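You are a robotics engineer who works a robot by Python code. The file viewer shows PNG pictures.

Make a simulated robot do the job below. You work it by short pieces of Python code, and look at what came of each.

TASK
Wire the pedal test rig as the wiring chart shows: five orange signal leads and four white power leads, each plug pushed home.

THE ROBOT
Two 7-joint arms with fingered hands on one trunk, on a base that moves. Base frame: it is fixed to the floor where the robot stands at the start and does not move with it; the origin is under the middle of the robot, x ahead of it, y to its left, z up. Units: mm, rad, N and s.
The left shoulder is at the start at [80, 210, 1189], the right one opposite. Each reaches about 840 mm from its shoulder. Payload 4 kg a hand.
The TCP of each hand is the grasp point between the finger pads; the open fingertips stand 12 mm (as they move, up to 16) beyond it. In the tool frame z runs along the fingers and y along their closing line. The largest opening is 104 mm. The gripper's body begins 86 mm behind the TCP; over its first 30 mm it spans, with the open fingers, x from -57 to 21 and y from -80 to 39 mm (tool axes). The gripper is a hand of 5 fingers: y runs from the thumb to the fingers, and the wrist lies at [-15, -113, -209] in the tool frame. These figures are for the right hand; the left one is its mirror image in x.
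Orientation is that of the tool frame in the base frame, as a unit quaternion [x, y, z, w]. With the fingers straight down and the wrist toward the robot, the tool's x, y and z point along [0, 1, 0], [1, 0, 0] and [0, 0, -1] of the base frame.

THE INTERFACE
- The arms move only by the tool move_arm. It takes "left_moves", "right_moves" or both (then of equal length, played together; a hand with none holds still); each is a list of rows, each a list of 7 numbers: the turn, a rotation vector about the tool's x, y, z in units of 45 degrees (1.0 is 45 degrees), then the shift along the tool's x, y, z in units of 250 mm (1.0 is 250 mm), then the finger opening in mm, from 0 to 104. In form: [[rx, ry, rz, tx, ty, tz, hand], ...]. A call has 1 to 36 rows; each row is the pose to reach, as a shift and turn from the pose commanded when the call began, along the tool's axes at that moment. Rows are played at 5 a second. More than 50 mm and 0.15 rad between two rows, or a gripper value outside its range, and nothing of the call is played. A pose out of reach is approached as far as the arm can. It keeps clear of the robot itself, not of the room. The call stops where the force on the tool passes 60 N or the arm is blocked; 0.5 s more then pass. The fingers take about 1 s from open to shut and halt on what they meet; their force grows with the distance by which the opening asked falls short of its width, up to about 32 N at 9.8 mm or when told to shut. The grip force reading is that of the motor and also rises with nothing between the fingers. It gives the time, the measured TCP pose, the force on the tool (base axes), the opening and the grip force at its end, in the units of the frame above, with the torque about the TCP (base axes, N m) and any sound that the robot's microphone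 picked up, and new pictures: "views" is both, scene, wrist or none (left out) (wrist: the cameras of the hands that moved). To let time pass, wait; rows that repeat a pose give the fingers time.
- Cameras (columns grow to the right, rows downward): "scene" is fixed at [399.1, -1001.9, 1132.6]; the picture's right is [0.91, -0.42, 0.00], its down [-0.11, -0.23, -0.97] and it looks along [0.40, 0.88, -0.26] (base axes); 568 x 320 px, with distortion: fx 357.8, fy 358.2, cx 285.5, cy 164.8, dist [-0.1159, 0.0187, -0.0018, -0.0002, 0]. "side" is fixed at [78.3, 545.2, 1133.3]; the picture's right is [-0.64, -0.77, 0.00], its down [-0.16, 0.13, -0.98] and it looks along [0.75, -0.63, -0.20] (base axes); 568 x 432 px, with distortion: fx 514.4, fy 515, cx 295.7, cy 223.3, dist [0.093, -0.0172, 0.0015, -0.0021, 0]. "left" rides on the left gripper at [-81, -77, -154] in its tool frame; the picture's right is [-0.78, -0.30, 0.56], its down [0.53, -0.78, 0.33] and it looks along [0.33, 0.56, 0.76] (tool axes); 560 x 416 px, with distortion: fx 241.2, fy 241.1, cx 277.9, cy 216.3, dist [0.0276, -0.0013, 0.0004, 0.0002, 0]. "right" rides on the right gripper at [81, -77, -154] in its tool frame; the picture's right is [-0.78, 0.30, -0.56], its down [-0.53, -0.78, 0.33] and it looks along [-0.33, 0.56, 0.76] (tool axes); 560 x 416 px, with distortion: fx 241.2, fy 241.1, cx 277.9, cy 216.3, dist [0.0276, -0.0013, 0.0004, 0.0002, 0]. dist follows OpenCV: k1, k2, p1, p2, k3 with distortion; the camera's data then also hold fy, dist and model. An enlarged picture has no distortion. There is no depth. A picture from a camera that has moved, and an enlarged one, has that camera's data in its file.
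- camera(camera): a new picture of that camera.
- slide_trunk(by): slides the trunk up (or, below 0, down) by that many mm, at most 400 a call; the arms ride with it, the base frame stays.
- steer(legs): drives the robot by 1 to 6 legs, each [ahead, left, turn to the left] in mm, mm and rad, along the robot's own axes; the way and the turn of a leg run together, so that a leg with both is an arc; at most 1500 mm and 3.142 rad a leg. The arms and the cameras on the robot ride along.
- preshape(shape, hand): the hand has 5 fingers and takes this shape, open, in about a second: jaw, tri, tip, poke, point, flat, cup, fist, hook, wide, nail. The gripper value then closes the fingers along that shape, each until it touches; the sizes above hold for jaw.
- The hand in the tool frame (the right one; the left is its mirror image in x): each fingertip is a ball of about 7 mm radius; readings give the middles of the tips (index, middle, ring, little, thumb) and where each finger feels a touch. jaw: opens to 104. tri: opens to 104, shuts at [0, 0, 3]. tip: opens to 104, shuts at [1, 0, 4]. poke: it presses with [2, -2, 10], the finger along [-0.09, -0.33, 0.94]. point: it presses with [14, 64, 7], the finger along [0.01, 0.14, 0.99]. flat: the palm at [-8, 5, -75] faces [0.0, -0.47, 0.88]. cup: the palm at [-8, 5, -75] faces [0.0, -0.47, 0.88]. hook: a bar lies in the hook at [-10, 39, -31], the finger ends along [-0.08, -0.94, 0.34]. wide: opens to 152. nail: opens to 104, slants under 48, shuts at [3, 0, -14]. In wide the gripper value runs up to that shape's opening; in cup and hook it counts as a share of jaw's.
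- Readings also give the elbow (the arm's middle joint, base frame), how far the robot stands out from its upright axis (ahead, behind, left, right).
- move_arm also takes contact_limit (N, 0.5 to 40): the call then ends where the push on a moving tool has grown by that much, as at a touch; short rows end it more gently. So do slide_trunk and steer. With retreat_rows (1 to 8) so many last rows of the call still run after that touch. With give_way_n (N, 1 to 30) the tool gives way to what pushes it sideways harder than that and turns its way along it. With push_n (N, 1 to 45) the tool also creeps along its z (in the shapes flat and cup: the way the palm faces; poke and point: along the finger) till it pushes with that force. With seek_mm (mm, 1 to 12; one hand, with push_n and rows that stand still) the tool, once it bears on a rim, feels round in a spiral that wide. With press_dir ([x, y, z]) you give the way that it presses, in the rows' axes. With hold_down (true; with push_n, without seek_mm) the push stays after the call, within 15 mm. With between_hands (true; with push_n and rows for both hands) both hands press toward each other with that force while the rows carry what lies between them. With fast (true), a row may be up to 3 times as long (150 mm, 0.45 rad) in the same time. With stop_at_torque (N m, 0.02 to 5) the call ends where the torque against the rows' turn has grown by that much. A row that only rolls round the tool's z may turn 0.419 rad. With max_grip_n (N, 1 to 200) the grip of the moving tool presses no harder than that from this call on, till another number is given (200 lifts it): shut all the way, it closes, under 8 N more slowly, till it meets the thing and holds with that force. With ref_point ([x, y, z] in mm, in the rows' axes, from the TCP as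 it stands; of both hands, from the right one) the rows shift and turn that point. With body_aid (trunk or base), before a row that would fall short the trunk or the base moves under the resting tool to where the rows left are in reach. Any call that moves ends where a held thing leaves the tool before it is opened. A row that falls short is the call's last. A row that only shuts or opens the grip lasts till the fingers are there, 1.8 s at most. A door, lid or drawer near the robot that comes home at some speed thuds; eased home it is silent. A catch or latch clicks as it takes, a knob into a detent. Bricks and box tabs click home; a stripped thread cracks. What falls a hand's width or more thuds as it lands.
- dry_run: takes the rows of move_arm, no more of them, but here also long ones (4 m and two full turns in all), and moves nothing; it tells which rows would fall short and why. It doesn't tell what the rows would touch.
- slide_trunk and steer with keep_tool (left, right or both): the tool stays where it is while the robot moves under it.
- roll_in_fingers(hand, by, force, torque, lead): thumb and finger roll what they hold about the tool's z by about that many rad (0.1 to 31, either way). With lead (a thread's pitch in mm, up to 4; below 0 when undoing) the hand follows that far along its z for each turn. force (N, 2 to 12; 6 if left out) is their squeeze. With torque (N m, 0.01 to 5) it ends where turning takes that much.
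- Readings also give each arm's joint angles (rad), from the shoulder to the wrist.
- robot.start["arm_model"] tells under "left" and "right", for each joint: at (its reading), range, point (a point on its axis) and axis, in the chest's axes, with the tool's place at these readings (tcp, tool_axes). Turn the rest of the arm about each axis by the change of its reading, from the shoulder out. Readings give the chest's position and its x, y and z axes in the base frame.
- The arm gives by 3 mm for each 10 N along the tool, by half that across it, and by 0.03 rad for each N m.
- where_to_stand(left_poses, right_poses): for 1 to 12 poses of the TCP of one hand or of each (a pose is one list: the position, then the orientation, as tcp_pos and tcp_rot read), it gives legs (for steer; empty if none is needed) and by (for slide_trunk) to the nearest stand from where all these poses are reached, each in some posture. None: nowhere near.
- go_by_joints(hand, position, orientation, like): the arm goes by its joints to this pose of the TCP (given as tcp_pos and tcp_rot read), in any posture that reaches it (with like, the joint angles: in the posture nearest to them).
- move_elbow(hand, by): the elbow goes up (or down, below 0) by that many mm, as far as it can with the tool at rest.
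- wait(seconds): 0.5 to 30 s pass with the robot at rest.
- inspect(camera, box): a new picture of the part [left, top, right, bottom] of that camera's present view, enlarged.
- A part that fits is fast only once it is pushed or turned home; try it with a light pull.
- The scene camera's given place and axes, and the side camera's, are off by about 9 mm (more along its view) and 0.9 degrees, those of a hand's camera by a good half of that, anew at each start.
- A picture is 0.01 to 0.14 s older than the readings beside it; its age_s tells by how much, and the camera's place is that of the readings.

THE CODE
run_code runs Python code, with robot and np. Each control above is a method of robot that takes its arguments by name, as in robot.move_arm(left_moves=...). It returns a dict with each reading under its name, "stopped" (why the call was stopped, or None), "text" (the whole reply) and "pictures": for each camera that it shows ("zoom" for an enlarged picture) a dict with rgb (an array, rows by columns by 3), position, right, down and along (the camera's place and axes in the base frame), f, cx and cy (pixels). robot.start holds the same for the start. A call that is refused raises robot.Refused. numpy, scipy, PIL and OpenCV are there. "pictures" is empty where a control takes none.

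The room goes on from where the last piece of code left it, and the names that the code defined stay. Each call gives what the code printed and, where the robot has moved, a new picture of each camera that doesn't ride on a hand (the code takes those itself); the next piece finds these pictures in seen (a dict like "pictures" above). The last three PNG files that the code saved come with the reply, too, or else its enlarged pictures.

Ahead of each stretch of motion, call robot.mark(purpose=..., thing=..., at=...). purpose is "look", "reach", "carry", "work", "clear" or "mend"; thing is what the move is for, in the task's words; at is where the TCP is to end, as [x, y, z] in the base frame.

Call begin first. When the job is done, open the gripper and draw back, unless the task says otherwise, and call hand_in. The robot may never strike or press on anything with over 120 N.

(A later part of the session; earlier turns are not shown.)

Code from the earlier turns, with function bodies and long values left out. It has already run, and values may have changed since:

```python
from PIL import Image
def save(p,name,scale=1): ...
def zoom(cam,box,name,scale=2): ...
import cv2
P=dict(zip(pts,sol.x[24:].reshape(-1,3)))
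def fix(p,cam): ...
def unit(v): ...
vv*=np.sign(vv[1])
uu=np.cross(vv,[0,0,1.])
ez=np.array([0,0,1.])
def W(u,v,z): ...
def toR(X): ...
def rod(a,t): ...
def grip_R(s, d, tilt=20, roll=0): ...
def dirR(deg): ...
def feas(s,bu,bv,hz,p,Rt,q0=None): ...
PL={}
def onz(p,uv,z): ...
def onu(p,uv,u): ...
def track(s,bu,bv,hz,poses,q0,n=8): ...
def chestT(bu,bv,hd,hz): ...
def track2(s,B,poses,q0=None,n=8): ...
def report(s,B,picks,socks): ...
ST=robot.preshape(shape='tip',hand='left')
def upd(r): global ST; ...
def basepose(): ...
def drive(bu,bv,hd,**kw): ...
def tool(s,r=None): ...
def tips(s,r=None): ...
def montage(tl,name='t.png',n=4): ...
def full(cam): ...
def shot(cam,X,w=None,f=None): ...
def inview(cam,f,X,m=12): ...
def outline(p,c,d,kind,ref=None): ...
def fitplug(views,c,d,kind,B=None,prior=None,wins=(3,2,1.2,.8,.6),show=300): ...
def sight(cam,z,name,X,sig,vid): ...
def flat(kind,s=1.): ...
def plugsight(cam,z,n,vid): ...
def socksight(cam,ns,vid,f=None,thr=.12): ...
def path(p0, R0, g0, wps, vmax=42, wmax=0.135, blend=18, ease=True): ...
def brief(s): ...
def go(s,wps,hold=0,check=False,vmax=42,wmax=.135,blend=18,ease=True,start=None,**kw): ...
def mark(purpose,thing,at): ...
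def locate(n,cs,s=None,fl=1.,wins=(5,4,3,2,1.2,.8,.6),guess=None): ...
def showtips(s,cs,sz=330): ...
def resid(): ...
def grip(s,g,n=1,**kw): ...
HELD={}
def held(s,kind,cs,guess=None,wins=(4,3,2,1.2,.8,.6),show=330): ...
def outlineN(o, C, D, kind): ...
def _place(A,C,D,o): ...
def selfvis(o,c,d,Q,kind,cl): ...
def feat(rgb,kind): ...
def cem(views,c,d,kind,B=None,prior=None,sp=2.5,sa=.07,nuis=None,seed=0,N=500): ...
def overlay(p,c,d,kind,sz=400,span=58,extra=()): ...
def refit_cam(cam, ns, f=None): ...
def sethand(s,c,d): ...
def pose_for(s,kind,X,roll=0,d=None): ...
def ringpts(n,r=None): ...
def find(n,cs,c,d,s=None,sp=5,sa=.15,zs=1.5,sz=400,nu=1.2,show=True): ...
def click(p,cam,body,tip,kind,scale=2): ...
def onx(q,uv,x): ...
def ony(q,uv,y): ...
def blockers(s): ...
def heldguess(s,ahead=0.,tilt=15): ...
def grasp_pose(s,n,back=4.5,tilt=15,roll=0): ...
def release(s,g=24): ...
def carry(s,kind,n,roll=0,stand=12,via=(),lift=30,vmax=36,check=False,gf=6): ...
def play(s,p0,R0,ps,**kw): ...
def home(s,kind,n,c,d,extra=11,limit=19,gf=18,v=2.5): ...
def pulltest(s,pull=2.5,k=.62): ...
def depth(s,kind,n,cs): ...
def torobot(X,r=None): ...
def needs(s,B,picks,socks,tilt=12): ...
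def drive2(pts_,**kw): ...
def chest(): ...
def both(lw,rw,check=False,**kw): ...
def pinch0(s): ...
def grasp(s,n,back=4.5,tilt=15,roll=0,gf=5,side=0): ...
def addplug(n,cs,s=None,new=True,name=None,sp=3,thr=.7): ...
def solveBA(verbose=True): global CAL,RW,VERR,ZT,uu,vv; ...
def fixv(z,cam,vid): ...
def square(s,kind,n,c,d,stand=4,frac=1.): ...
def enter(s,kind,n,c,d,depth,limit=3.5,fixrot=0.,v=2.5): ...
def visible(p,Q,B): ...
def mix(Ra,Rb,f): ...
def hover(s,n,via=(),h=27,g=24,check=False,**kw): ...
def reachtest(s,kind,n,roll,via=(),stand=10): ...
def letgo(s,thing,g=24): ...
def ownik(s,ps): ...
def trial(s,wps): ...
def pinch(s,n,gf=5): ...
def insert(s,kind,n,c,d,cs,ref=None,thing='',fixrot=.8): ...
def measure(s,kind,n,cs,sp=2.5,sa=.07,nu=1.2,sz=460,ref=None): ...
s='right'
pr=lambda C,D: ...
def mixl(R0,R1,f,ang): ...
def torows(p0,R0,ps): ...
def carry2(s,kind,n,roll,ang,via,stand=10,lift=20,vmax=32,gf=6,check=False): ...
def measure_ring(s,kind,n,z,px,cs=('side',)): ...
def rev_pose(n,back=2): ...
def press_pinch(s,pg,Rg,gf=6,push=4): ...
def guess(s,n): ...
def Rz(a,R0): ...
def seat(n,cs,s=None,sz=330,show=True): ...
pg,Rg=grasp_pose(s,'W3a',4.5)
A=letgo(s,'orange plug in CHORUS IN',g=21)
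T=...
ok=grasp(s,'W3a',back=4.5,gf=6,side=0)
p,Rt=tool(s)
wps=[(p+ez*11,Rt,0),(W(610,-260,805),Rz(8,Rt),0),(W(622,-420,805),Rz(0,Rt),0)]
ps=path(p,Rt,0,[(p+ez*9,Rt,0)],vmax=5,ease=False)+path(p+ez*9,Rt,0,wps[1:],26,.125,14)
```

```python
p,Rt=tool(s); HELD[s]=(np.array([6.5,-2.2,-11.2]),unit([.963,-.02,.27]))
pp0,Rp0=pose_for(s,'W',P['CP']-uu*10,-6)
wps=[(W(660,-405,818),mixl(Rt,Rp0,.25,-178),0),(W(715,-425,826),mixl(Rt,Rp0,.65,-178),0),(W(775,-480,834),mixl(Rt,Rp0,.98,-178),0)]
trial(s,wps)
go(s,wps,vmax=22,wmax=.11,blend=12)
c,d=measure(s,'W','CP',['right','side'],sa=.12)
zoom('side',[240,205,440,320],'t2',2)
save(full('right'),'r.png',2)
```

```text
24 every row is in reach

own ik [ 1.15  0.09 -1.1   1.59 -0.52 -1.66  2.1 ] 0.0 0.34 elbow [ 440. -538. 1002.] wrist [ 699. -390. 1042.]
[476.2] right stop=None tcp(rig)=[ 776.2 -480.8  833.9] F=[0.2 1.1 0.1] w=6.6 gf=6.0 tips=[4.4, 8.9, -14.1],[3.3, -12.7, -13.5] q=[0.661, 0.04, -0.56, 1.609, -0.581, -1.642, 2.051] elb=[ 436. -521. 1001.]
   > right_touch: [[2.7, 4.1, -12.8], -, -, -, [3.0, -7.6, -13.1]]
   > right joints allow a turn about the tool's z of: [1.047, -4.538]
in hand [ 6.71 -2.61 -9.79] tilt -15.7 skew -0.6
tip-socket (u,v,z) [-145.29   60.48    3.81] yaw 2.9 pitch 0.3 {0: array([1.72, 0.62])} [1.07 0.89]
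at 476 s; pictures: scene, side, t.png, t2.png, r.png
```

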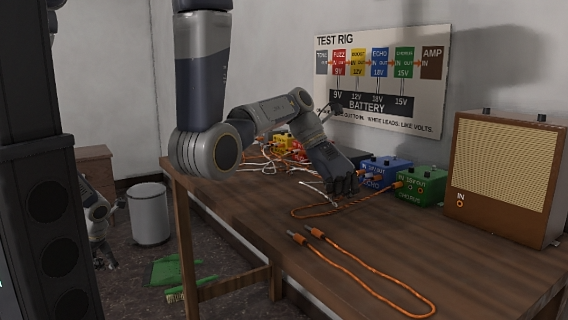

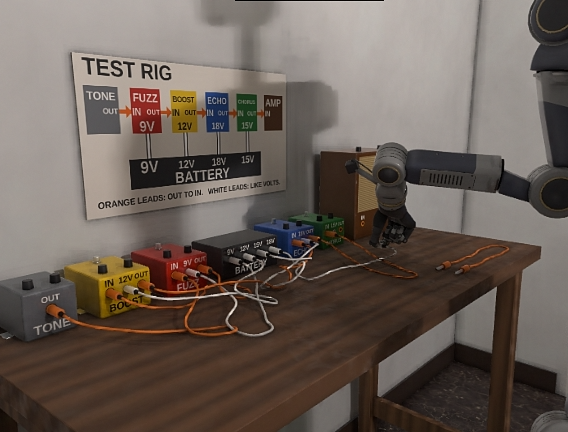

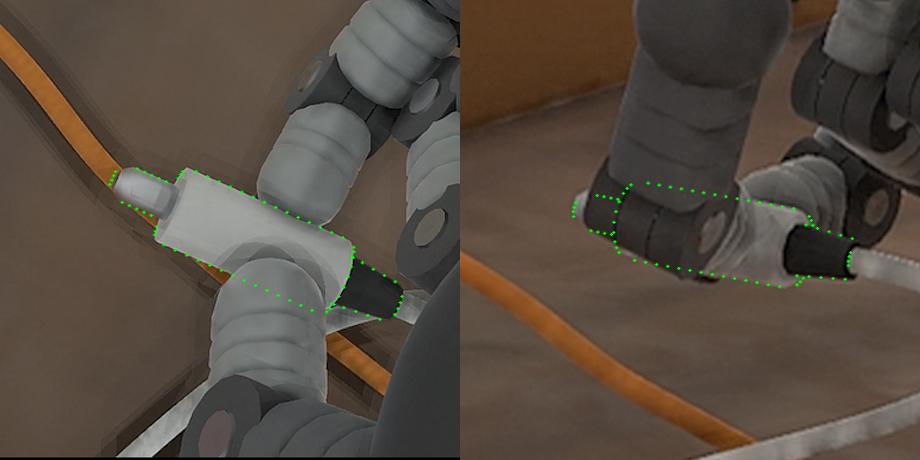

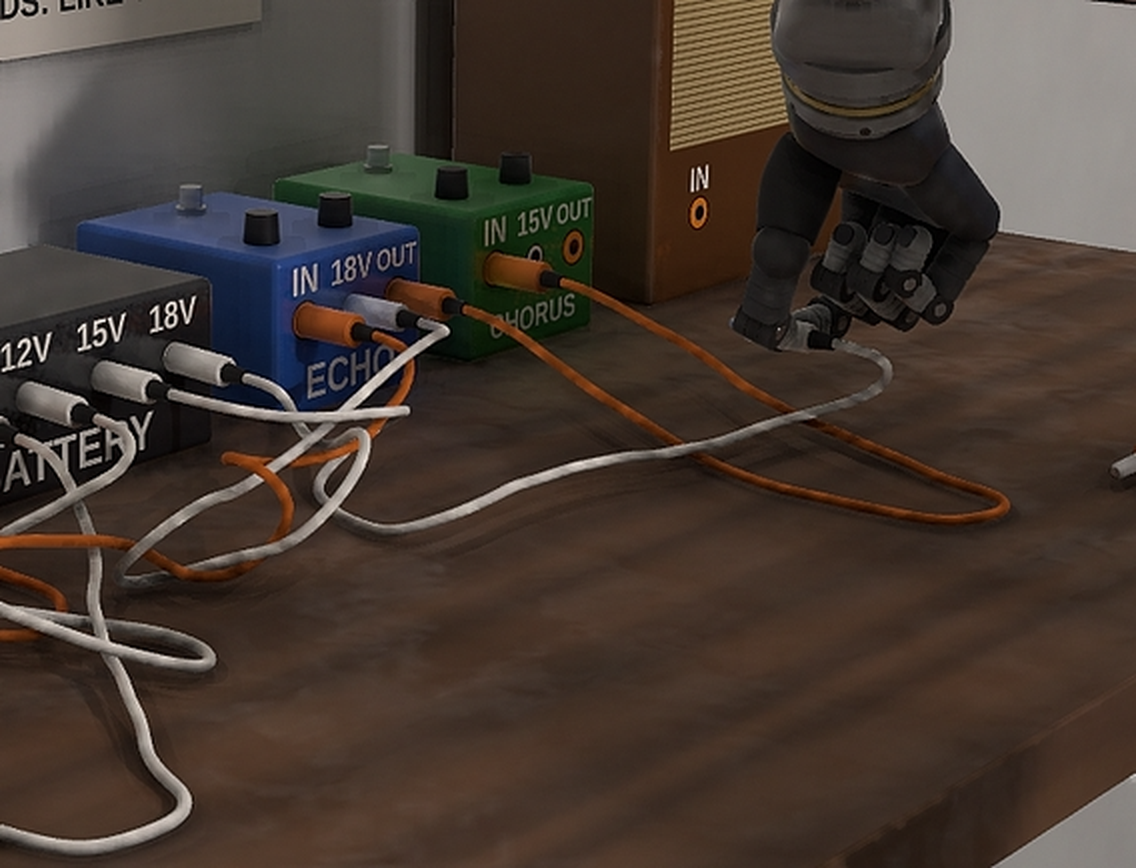

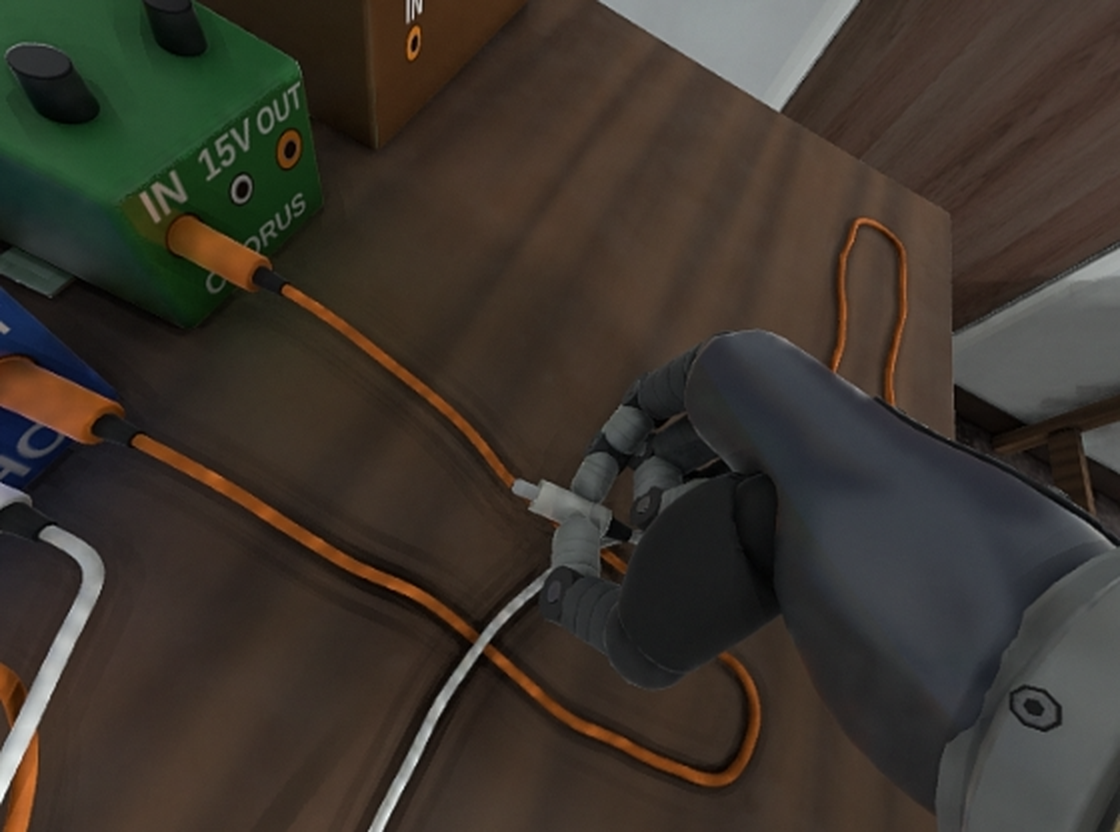

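```python
p,Rt=tool(s); HELD[s]=(np.array([6.6,-2.3,-10.8]),unit([.963,-.015,.27]))
pp,Rp=pose_for(s,'W',P['CP']-uu*10,-28)
wps=[(W(835,-525,840),mix(Rt,Rp,.5),0),(pp-uu*22+ez*6,mix(Rt,Rp,.95),0),(pp,Rp,0)]
trial(s,wps+[(pp+uu*30,Rp,0)])
go(s,wps,vmax=20,blend=12,hold=1)
c,d=measure(s,'W','CP',['right','side'],sa=.1,ref='CI')
save(full('right'),'r.png',2)
```

```text
6 every row is in reach

own ik [ 0.72  0.55 -0.23  1.03 -0.06 -1.38  1.79] 0.0 0.63 elbow [ 573. -540. 1036.] wrist [ 873. -526. 1058.]
[478.7] right stop=None tcp(rig)=[ 910.9 -534.4  829.6] F=[0.5 0.1 0.3] w=5.4 gf=6.0 tips=[3.6, 9.0, -13.1],[3.4, -11.6, -15.4] q=[0.829, 0.435, -0.356, 1.222, -0.038, -1.431, 1.794] elb=[ 541. -547. 1019.]
   > right_touch: [[2.8, 3.9, -12.3], -, -, -, [2.9, -6.4, -13.0]]
   > right joints allow a turn about the tool's z of: [1.571, -3.316]
ref CI [-2.01 -0.65 -0.03] [1.29]
in hand [ 6.81 -2.34 -9.43] tilt -17.8 skew -0.3
tip-socket (u,v,z) [-10.15   1.3   -2.18] yaw 0.9 pitch -2.0 {0: array([ 0.43, -0.03])} [1.16 0.98]
at 479 s; pictures: scene, side, t.png, r.png
```

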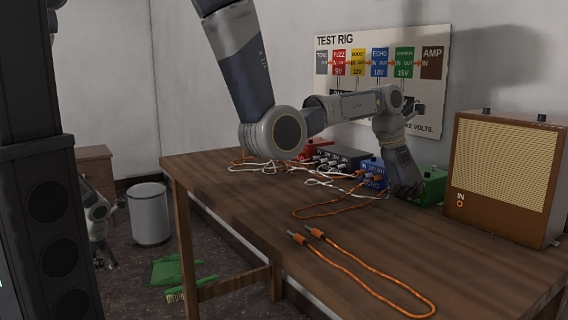

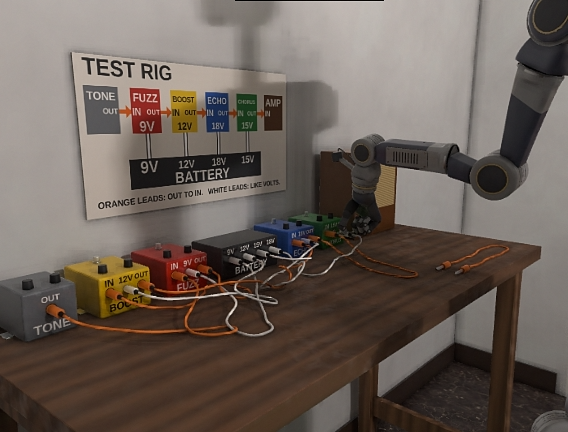

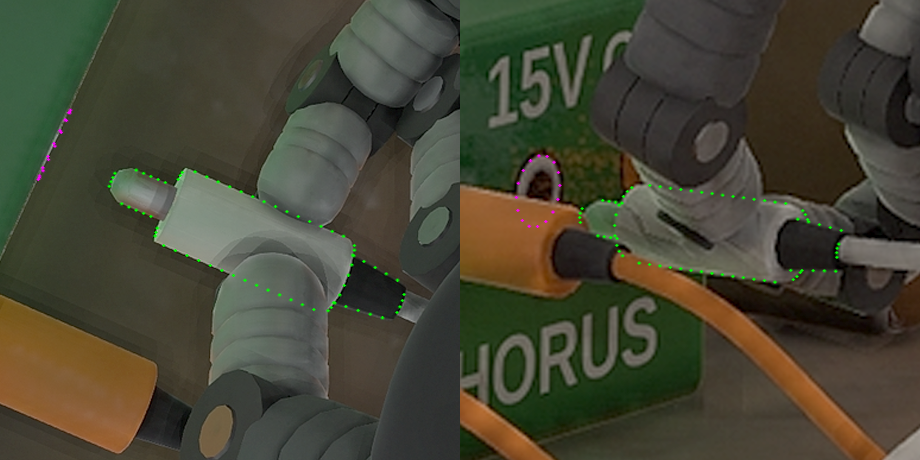

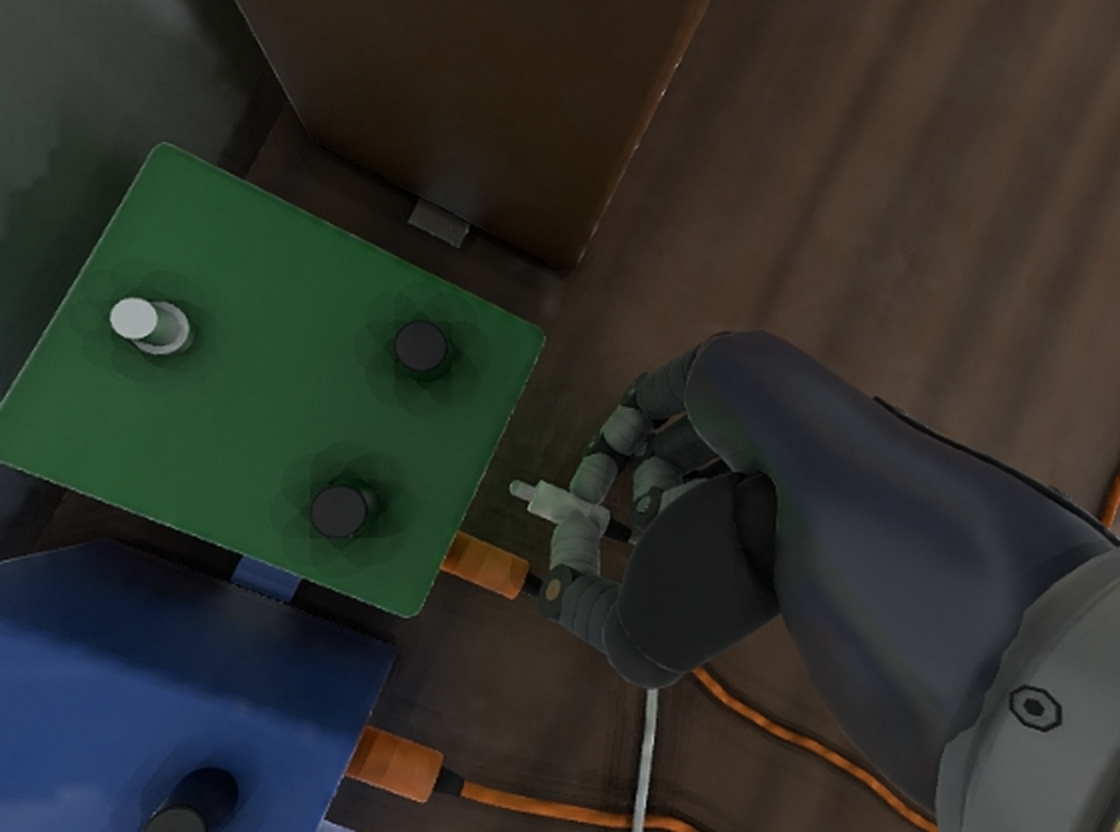

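```python
mark('work','white plug into CHORUS 15V',P['CP']-uu*18)
enter(s,'W','CP',c,d,5.5,v=2.5,fixrot=.8)
c,d=measure(s,'W','CP',['right','side'],ref='CI',sa=.06)
z=fix(shot('side',P['CP']-uu*4,w=40),'side'); 
im=(255*(z['rgb']/255.)**.7).astype(np.uint8); im=cv2.resize(im,None,fx=1.5,fy=1.5,interpolation=cv2.INTER_CUBIC)
Image.fromarray(im).save('a.png')
```

```text
[481.0] right stop=stopped in row 8 (right hand): the force on the tool changed by as much as was asked; the commanded pose now lies on the row's line, as far along as the tool got tcp(rig)=[ 923.7 -535.3  831.7] F=[-2.1 -0.1  0.1] w=5.4 gf=6.1 tips=[3.6, 9.0, -13.1],[3.4, -11.6, -15.4] q=[0.815, 0.461, -0.349, 1.183, -0.04, -1.396, 1.819] elb=[ 550. -547. 1022.]
   > right_touch: [[3.4, 4.6, -11.7], -, -, -, [3.0, -7.2, -13.3]]
   > right joints allow a turn about the tool's z of: [1.396, -3.142]
   > stopped in row 8 (right hand): the force on the tool changed by as much as was asked; the commanded pose now lies on the row's line, as far along as the tool got
advanced [12.73 -0.84  2.1 ]
ref CI [-0.83 -2.   -0.27] [1.38]
in hand [ 6.75 -2.48 -8.6 ] tilt -16.1 skew 0.4
tip-socket (u,v,z) [2.44 0.02 0.49] yaw -1.4 pitch 0.7 {0: array([ 0.8 , -0.23])} [1.24 0.83]
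at 481 s; pictures: scene, side, t.png, a.png
```

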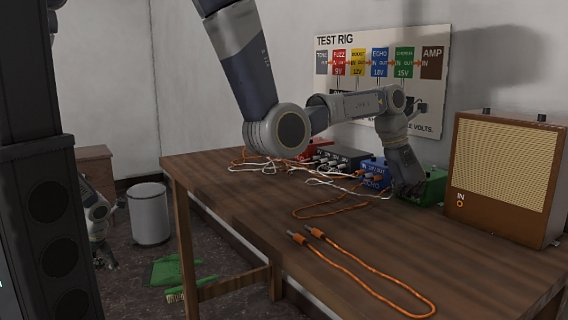

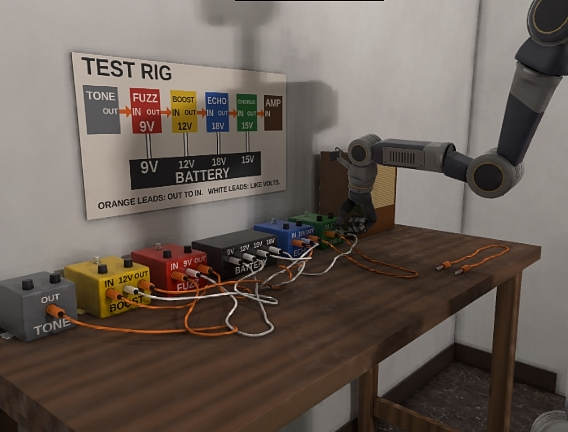

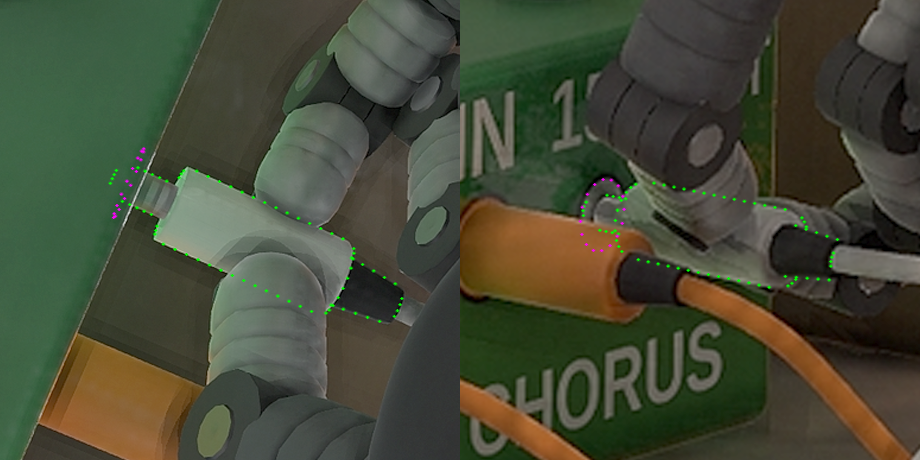

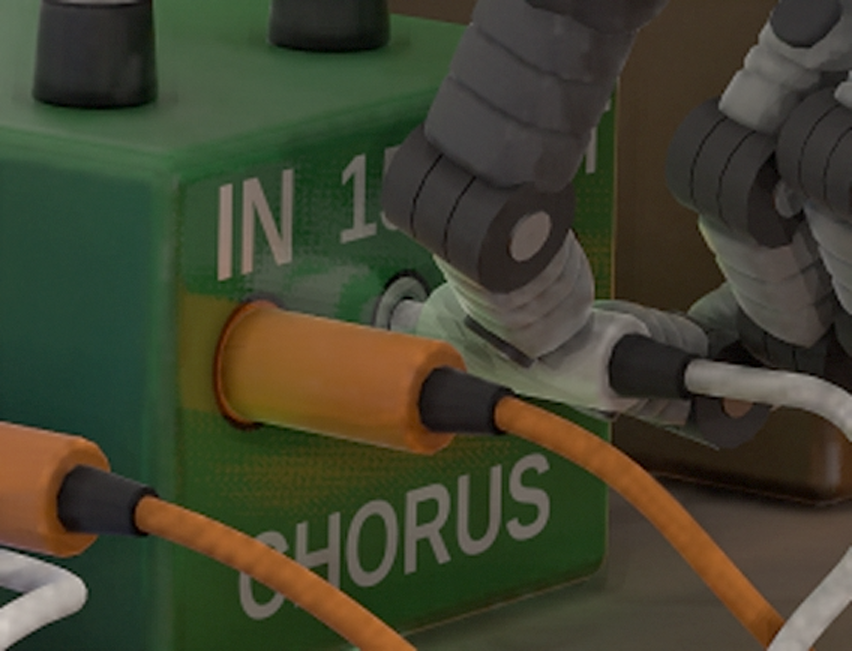

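```python
p,Rt=tool(s); zt=Rt[:,2]-uu*(Rt[:,2]@uu)
sn=home(s,'W','CP',c-zt*.5,d,extra=11.5,gf=15,v=2.5); print(sn)
if sn:
    pulltest(s,pull=3,k=.7)
c,d=measure(s,'W','CP',['right','side'],sa=.05,ref='CI')
```

```text
lateral [-0.   -0.47 -0.57] remaining 7.2
[483.1] right stop=None tcp(rig)=[ 937.5 -534.8  830. ] F=[-14.6  -1.1   0.8] w=5.1 gf=15.3 tips=[3.6, 9.0, -13.1],[-0.5, -12.2, -16.4] q=[0.792, 0.518, -0.342, 1.096, -0.03, -1.375, 1.829] elb=[ 567. -549. 1029.]
   > right_touch: [[1.4, 4.3, -11.8], -, -, -, [1.1, -7.1, -12.1]]
   > right joints allow a turn about the tool's z of: [1.222, -2.967]
advanced [13.86  0.5  -1.7 ]
False
ref CI [ 0.16 -0.48 -0.1 ] [1.43]
in hand [ -4.06  -1.5  -11.97] tilt -11.3 skew -2.8
tip-socket (u,v,z) [ 4.91 -0.09  0.57] yaw -1.0 pitch 5.9 {0: array([ 0.81, -0.06])} [0.87 0.77]
at 483 s; pictures: scene, side, t.png
```

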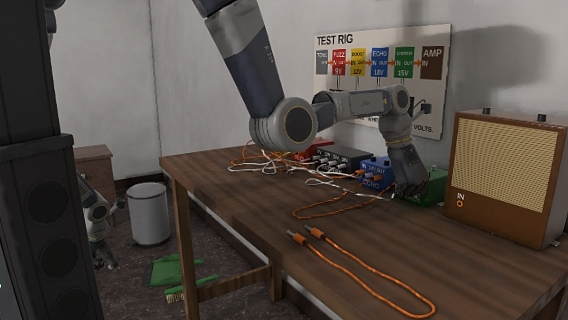

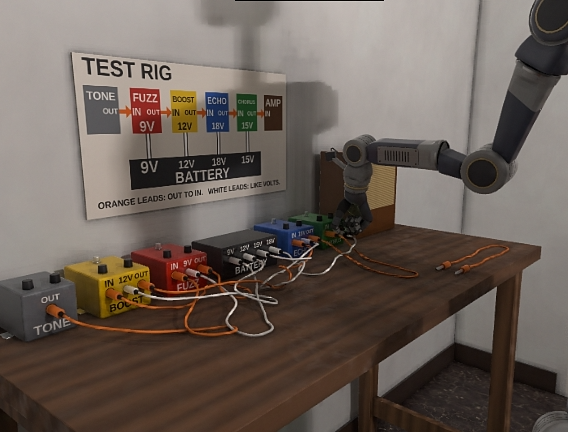

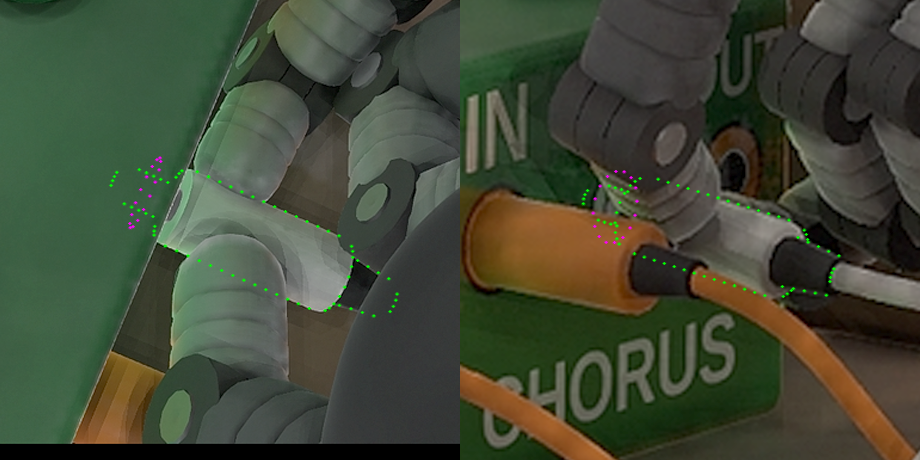

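```python
print([toR(t-P['CP']).round(1) for t in tips(s)], ST['right_moment'])
p,Rt=tool(s); Q=rod(vv,np.radians(6)); p1=P['CP']+Q@(p-P['CP'])
ps=path(p,Rt,0,[(p1-uu*3,Q@Rt,0)],vmax=1.5,wmax=.03,ease=False); ps+=ps[-1:]
play(s,p,Rt,ps); print('snap' in ST['text'])
c,d=measure(s,'W','CP',['right','side'],sa=.06,ref='CI')
print([toR(t-P['CP']).round(1) for t in tips(s)], ST['right_moment'])
```

```text
[array([-11.6, -10.6,  -3.9]), array([-35.1, -18. ,  37. ]), array([-53.8, -17.7,  38.9]), array([-67.4, -15.7,  40.4]), array([-16.2,   7.2,   7.8])] [-0.02, -0.09, -0.1]
[484.2] right stop=None tcp(rig)=[ 938.4 -535.   831.6] F=[-6.8  0.4  0.7] w=4.8 gf=14.6 tips=[3.4, 8.3, -13.4],[2.4, -12.5, -15.1] q=[0.77, 0.593, -0.335, 1.014, -0.003, -1.464, 1.813] elb=[ 585. -549. 1045.]
   > right_touch: [[1.3, 4.4, -10.9], -, -, -, [2.2, -6.8, -12.0]]
   > right joints allow a turn about the tool's z of: [0.873, -2.967]
False
ref CI [-0.   -0.01  0.  ] [0]
in hand [ -4.41  -2.23 -12.31] tilt -11.4 skew -1.7
tip-socket (u,v,z) [ 6.54 -0.07  0.89] yaw -1.7 pitch -0.3 {0: array([ 1.91, -0.19])} [0.91 0.95]
[array([-10.2, -10.3,  -1.7]), array([-29.3, -18.1,  40.8]), array([-49.3, -18.1,  45.5]), array([-61.2, -16.4,  48.9]), array([-10.3,   7.5,   9.3])] [0.03, -0.08, -0.04]
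at 484 s; pictures: scene, side, t.png
```

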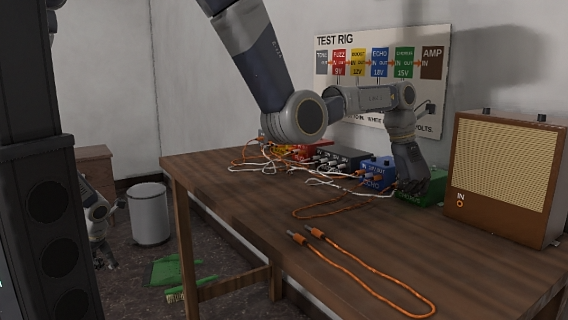

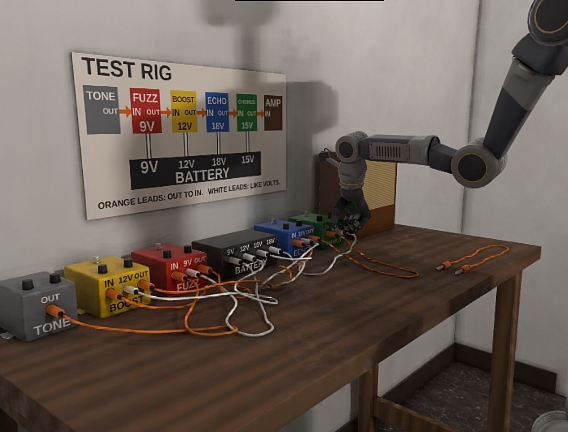

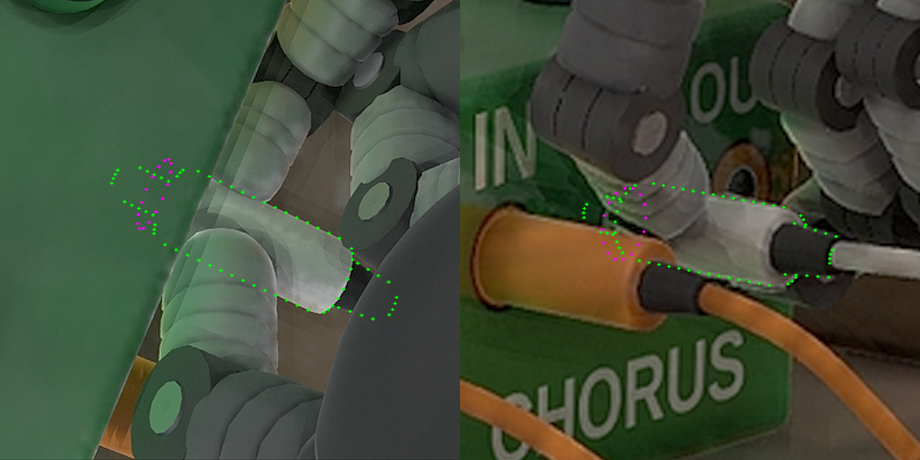

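```python
def depthW(n,ref):
    return measure(s,'W',n,['right','side'],sa=.04,ref=ref)
p,Rt=tool(s)
go(s,[(p-uu*5,Rt,0)],vmax=2,ease=False,hold=2)
c,d=measure(s,'W','CP',['right','side'],sa=.05,ref='CI')
print([toR(t-P['CP']).round(1) for t in tips(s)], ST['right_moment'])
save(shot('side',P['CP']-uu*10,w=40),'a.png',1.5)
```

```text
[485.3] right stop=None tcp(rig)=[ 936.5 -533.4  831.7] F=[ 0.4 -0.5 -0.6] w=4.5 gf=14.8 tips=[3.4, 8.3, -13.4],[2.8, -12.2, -15.2] q=[0.771, 0.583, -0.333, 1.031, -0.005, -1.468, 1.812] elb=[ 583. -550. 1038.]
   > right_touch: [[2.5, 3.9, -10.7], -, -, -, [3.8, -7.1, -11.8]]
   > right joints allow a turn about the tool's z of: [1.047, -2.967]
ref CI [ 0.  0. -0.] [0]
in hand [ -2.23  -1.25 -12.6 ] tilt -11.6 skew 0.0
tip-socket (u,v,z) [ 6.62 -0.4   0.81] yaw -3.2 pitch -1.0 {0: array([ 0.96, -0.63])} [0.94 0.98]
[array([-12.1,  -8.7,  -1.6]), array([-31.4, -16.5,  40.8]), array([-51.4, -16.6,  45.4]), array([-63.3, -14.8,  48.8]), array([-11.9,   8.7,   9.4])] [0.01, -0.01, 0.0]
at 485 s; pictures: scene, side, t.png, a.png
```

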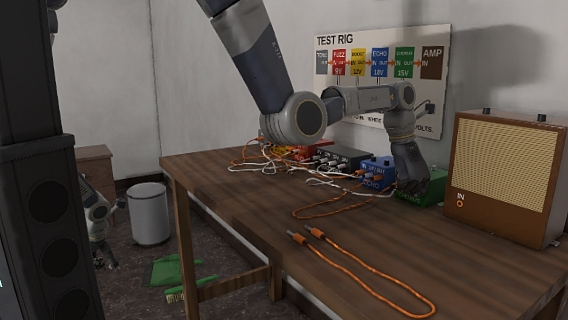

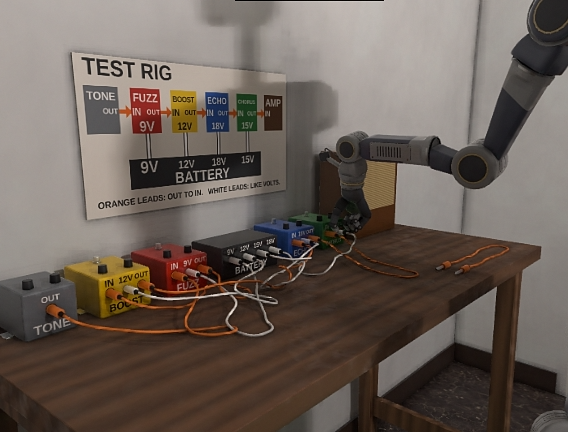

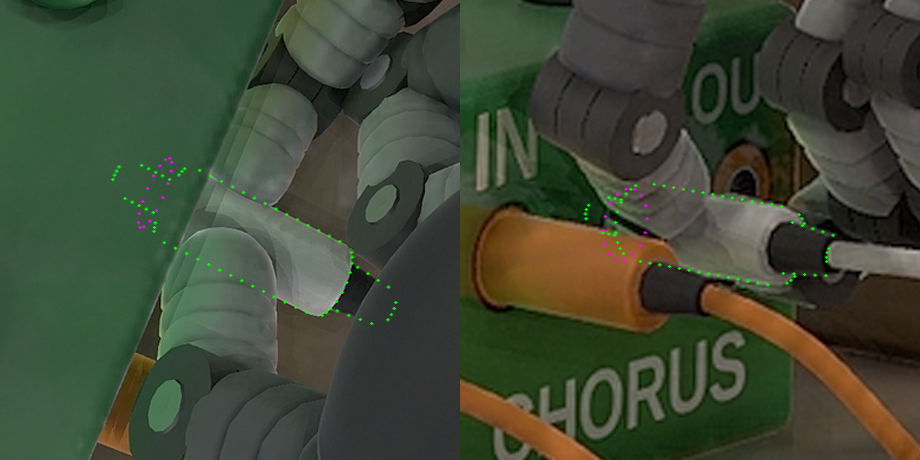

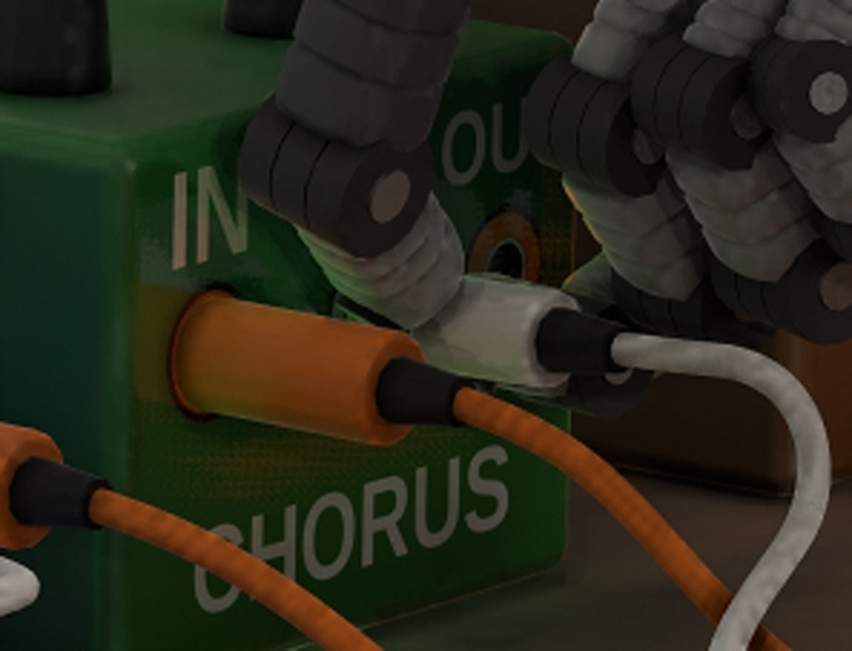

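```python
p,Rt=tool(s); zt=unit(Rt[:,2]-uu*(Rt[:,2]@uu))
m=(tips(s)[0]+tips(s)[4])/2; print('pinch middle vs socket axis',toR(m-P['CP']))
p1=p-uu*11+zt*1.8-vv*.7
mark('mend','white plug in CHORUS 15V, grip farther back',p1)
ps=[(p,Rt,16)]*3+[(p+(p1-p)*f,Rt,16) for f in (.3,.65,1,1)]
play(s,p,Rt,ps)
p,Rt=tool(s); HELD[s]=(Rt.T@(P['CP']-uu*17-p),Rt.T@uu)
c,d=measure(s,'W','CP',['right','side'],sa=.05,ref='CI')
print([toR(t-P['CP']).round(1) for t in tips(s)])
```

```text
pinch middle vs socket axis [-11.96   0.01   3.88]
[487.5] right stop=None tcp(rig)=[ 925.8 -534.3  830.3] F=[-0.1  0.7  0. ] w=15.9 gf=0.1 tips=[3.6, 15.1, -13.0],[2.9, -16.4, -14.7] q=[0.782, 0.546, -0.333, 1.082, -0.016, -1.482, 1.81] elb=[ 574. -548. 1036.]
   > right joints allow a turn about the tool's z of: [1.047, -2.967]
ref CI [-0.33 -1.33 -0.16] [1.38]
in hand [  7.6   -3.66 -10.84] tilt -11.7 skew -0.4
tip-socket (u,v,z) [5.97 0.3  0.51] yaw -2.9 pitch -1.1 {0: array([ 1.34, -0.33])} [1.36 0.89]
[array([-23. , -15.5,  -6.5]), array([-40.3, -12.4,  30.4]), array([-59. ,  -9.9,  36.7]), array([-70.8, -10.8,  40.2]), array([-22.1,  11.7,   9.5])]
at 488 s; pictures: scene, side, t.png
```

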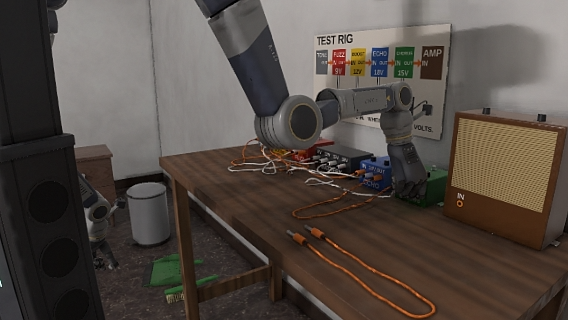

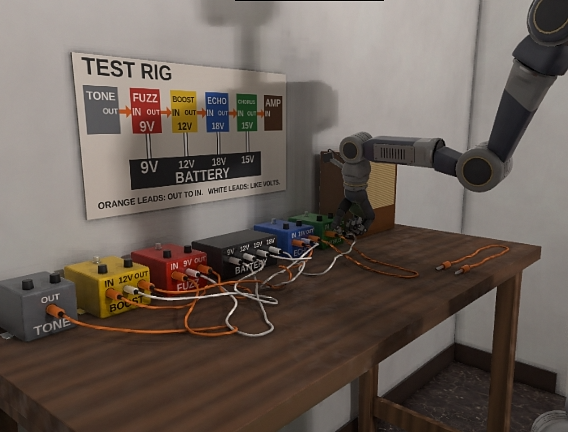

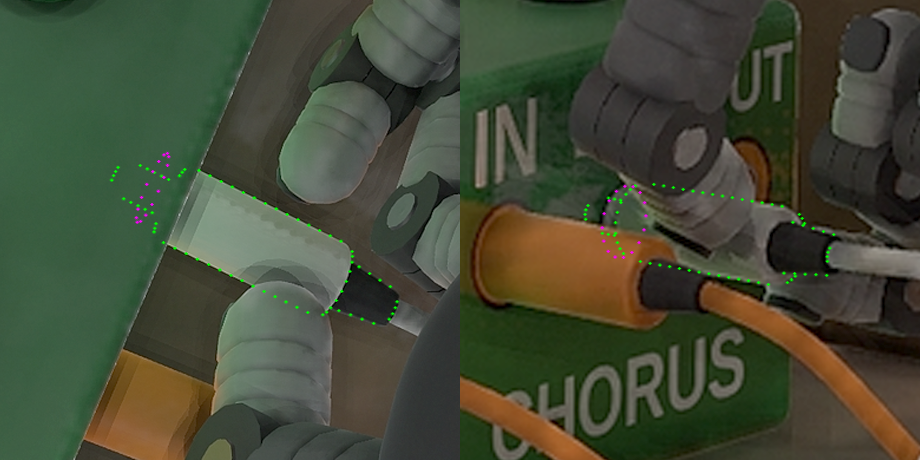

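```python
p,Rt=tool(s)
play(s,p,Rt,[(p+zt*1.3,Rt,16),(p+zt*1.3,Rt,0),(p+zt*1.3,Rt,0)],max_grip_n=8)
p,Rt=tool(s); HELD[s]=(Rt.T@(P['CP']-uu*17.5-p),Rt.T@uu)
c,d=measure(s,'W','CP',['right','side'],sa=.05,ref='CI')
```

```text
[489.0] right stop=None tcp(rig)=[ 925.3 -532.7  828.7] F=[ 0.1  0.6 -0.6] w=6.3 gf=7.7 tips=[4.3, 8.6, -13.6],[3.8, -13.3, -14.5] q=[0.778, 0.543, -0.335, 1.079, -0.017, -1.477, 1.812] elb=[ 570. -550. 1033.]
   > right_touch: [[3.8, 4.0, -13.9], -, -, -, [3.6, -6.5, -15.2]]
   > right joints allow a turn about the tool's z of: [1.047, -2.967]
ref CI [-0.74 -1.34 -0.06] [1.39]
in hand [  8.76  -1.73 -12.68] tilt -13.4 skew -2.2
tip-socket (u,v,z) [ 6.17  0.18 -0.45] yaw -0.5 pitch -1.7 {0: array([ 1.01, -0.25])} [1.27 0.88]
at 489 s; pictures: scene, side, t.png
```

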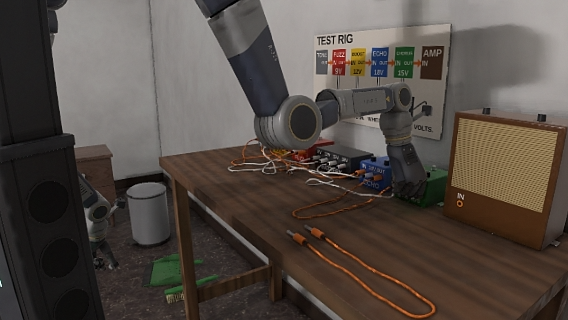

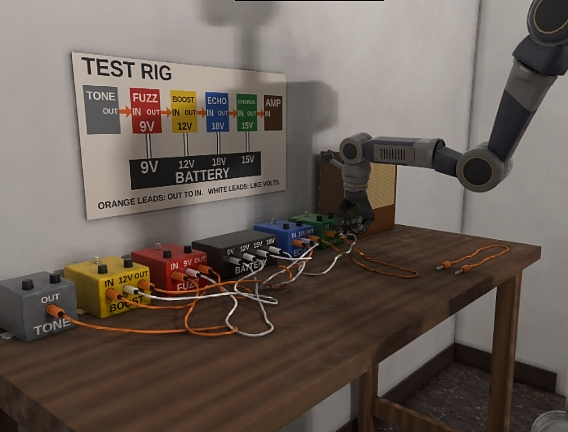

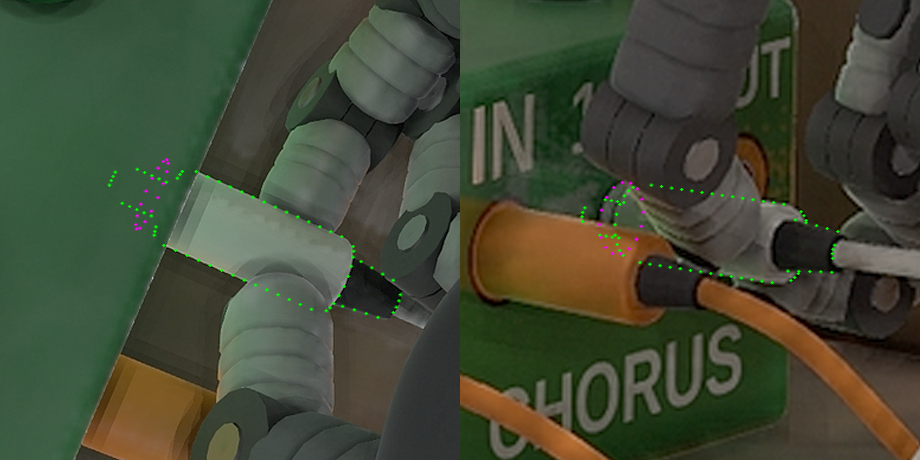

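```python
mark('work','white plug into CHORUS 15V',P['CP']-uu*18)
p,Rt=tool(s)
ps=path(p,Rt,0,[(p+uu*15,Rt,0)],vmax=2.5,ease=False)
play(s,p,Rt,ps,contact_limit=19,max_grip_n=17); sn='snap' in ST['text']; print(sn)
if sn:
    pulltest(s,pull=3,k=.7)
c,d=measure(s,'W','CP',['right','side'],sa=.05,ref='CI')
```

```text
[490.8] right stop=None tcp(rig)=[ 931.5 -533.3  827.8] F=[-14.5   0.    0.6] w=5.8 gf=17.4 tips=[5.0, 9.0, -12.6],[-0.1, -11.3, -16.3] q=[0.766, 0.581, -0.326, 1.018, -0.009, -1.461, 1.817] elb=[ 582. -547. 1040.]
   > right_touch: [[3.9, 4.3, -14.3], -, -, -, [0.2, -6.4, -14.8]]
   > right joints allow a turn about the tool's z of: [0.873, -2.967]
   > heard: snap
True
[492.1] right stop=None tcp(rig)=[ 928.9 -532.4  828. ] F=[ 1.3  0.7 -0.2] w=5.7 gf=17.1 tips=[5.0, 9.0, -12.6],[3.9, -11.5, -16.0] q=[0.775, 0.553, -0.328, 1.065, -0.017, -1.471, 1.808] elb=[ 577. -550. 1036.]
   > right_touch: [[5.7, 5.2, -13.8], -, -, -, [2.8, -7.8, -15.4]]
   > right joints allow a turn about the tool's z of: [1.047, -2.967]
ref CI [ 1.29 -0.87 -0.53] [1.4]
in hand [  7.89  -1.6  -13.75] tilt -15.4 skew -3.4
tip-socket (u,v,z) [ 8.66  0.89 -0.89] yaw 1.6 pitch -2.9 {0: array([ 1.59, -0.33])} [1.18 0.83]
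at 492 s; pictures: scene, side, t.png
```

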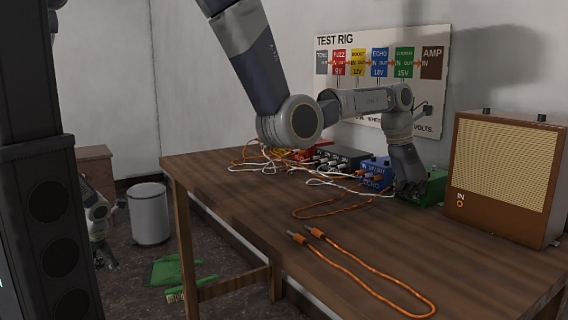

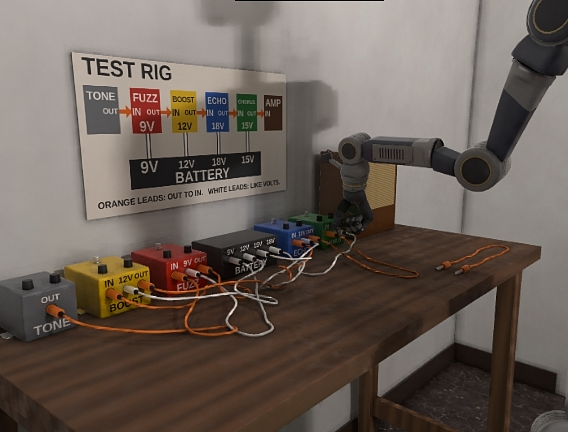

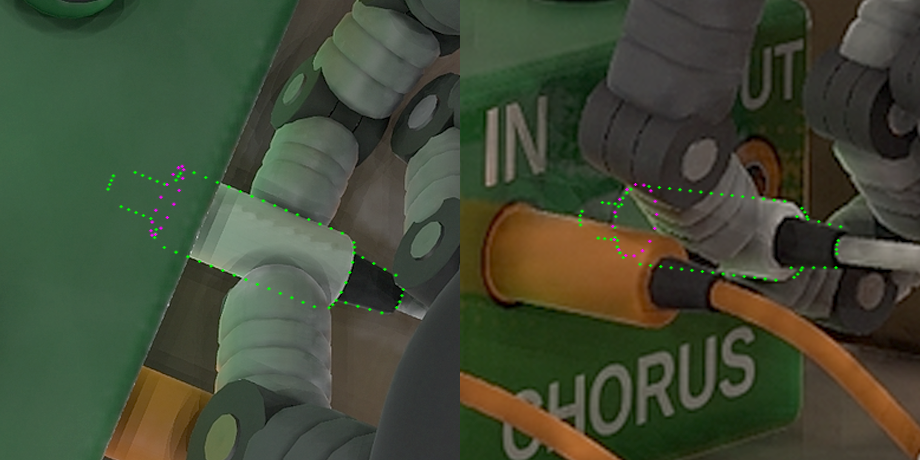

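```python
p,Rt=tool(s); go(s,[(p-uu*1.6,Rt,0)],vmax=3,ease=False,hold=1)
find('O5b',['side','scene'],*PL['O5b'],s,sp=2,sa=.05,show=False); find('O5a',['side','scene'],*PL['O5a'],s,sp=2,sa=.05,show=False)
pg,Rg=grasp_pose(s,'O5b',6)
A=letgo(s,'white plug in CHORUS 15V',g=21); A=(A[0]-uu*4,A[1],21)
mark('reach','orange lead for CHORUS OUT',pg)
wps=[A,(W(770,-550,880),mix(A[1],Rg,.55),21),(pg+ez*27+Rg[:,1]*-3,Rg,21)]
trial(s,wps)
go(s,wps,blend=10,hold=1)
T=find('O5b',['right'],*PL['O5b'],s,zs=.5,sp=2,sa=.04,show=False,sz=400)+find('O5a',['right'],*PL['O5a'],s,zs=.5,sp=2,sa=.04,show=False,sz=400)+seat('CP',['side','scene'],s,show=False,sz=400)[1]; montage(T,n=4)
save(full('right'),'r.png',2)
```

```text
[492.5] right stop=None tcp(rig)=[ 927.6 -533.7  828.7] F=[4.4 1.9 0.4] w=5.3 gf=17.4 tips=[5.0, 9.0, -12.6],[3.9, -11.5, -16.0] q=[0.775, 0.55, -0.328, 1.075, -0.017, -1.477, 1.808] elb=[ 574. -547. 1038.]
   > right_touch: [[5.3, 5.4, -13.7], -, -, -, [3.9, -7.0, -15.0]]
   > right joints allow a turn about the tool's z of: [1.047, -2.967]
O5b [ 602.09 -551.76  806.85] yaw 89.6 pitch 0.0 moved [0.07 0.01 0.01] {} [1.01 0.98]
O5a [ 645.74 -551.94  806.98] yaw 90.0 pitch 0.4 moved [ 0.1  -0.13 -0.03] {} [1.02 0.95]
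[495.3] right stop=None tcp(rig)=[ 927.4 -533.9  828.8] F=[-0.7 -0.7  0.3] w=21.2 gf=0.1 tips=[2.8, 17.3, -14.0],[2.0, -17.6, -15.2] q=[0.773, 0.553, -0.326, 1.068, -0.017, -1.475, 1.81] elb=[ 575. -548. 1038.]
   > right joints allow a turn about the tool's z of: [1.047, -2.967]
15 every row is in reach

own ik [ 0.82 -0.66  0.39  1.93  0.91 -0.99 -0.83] 0.0 0.49 elbow [ 246. -454. 1075.] wrist [ 486. -625. 1018.]
[499.5] right stop=None tcp(rig)=[ 598.7 -556.8  820.4] F=[ 0.2 -0.   0.9] w=21.3 gf=0.0 tips=[2.8, 17.3, -14.0],[2.0, -17.6, -15.2] q=[1.066, -0.621, 0.311, 1.932, 0.885, -1.117, -0.96] elb=[ 277. -415. 1068.]
   > right joints allow a turn about the tool's z of: [2.443, 0.0]
O5b [ 602.6  -551.6   806.54] yaw 89.6 pitch -0.0 moved [ 0.51  0.16 -0.31] {} [1.19]
O5a [ 646.6  -551.88  806.64] yaw 90.1 pitch 0.4 moved [ 0.86  0.06 -0.34] {} [1.26]
CP gap -0.06 [-0.01  0.52] [1.28 1.63]
at 500 s; pictures: scene, side, t.png, r.png
```

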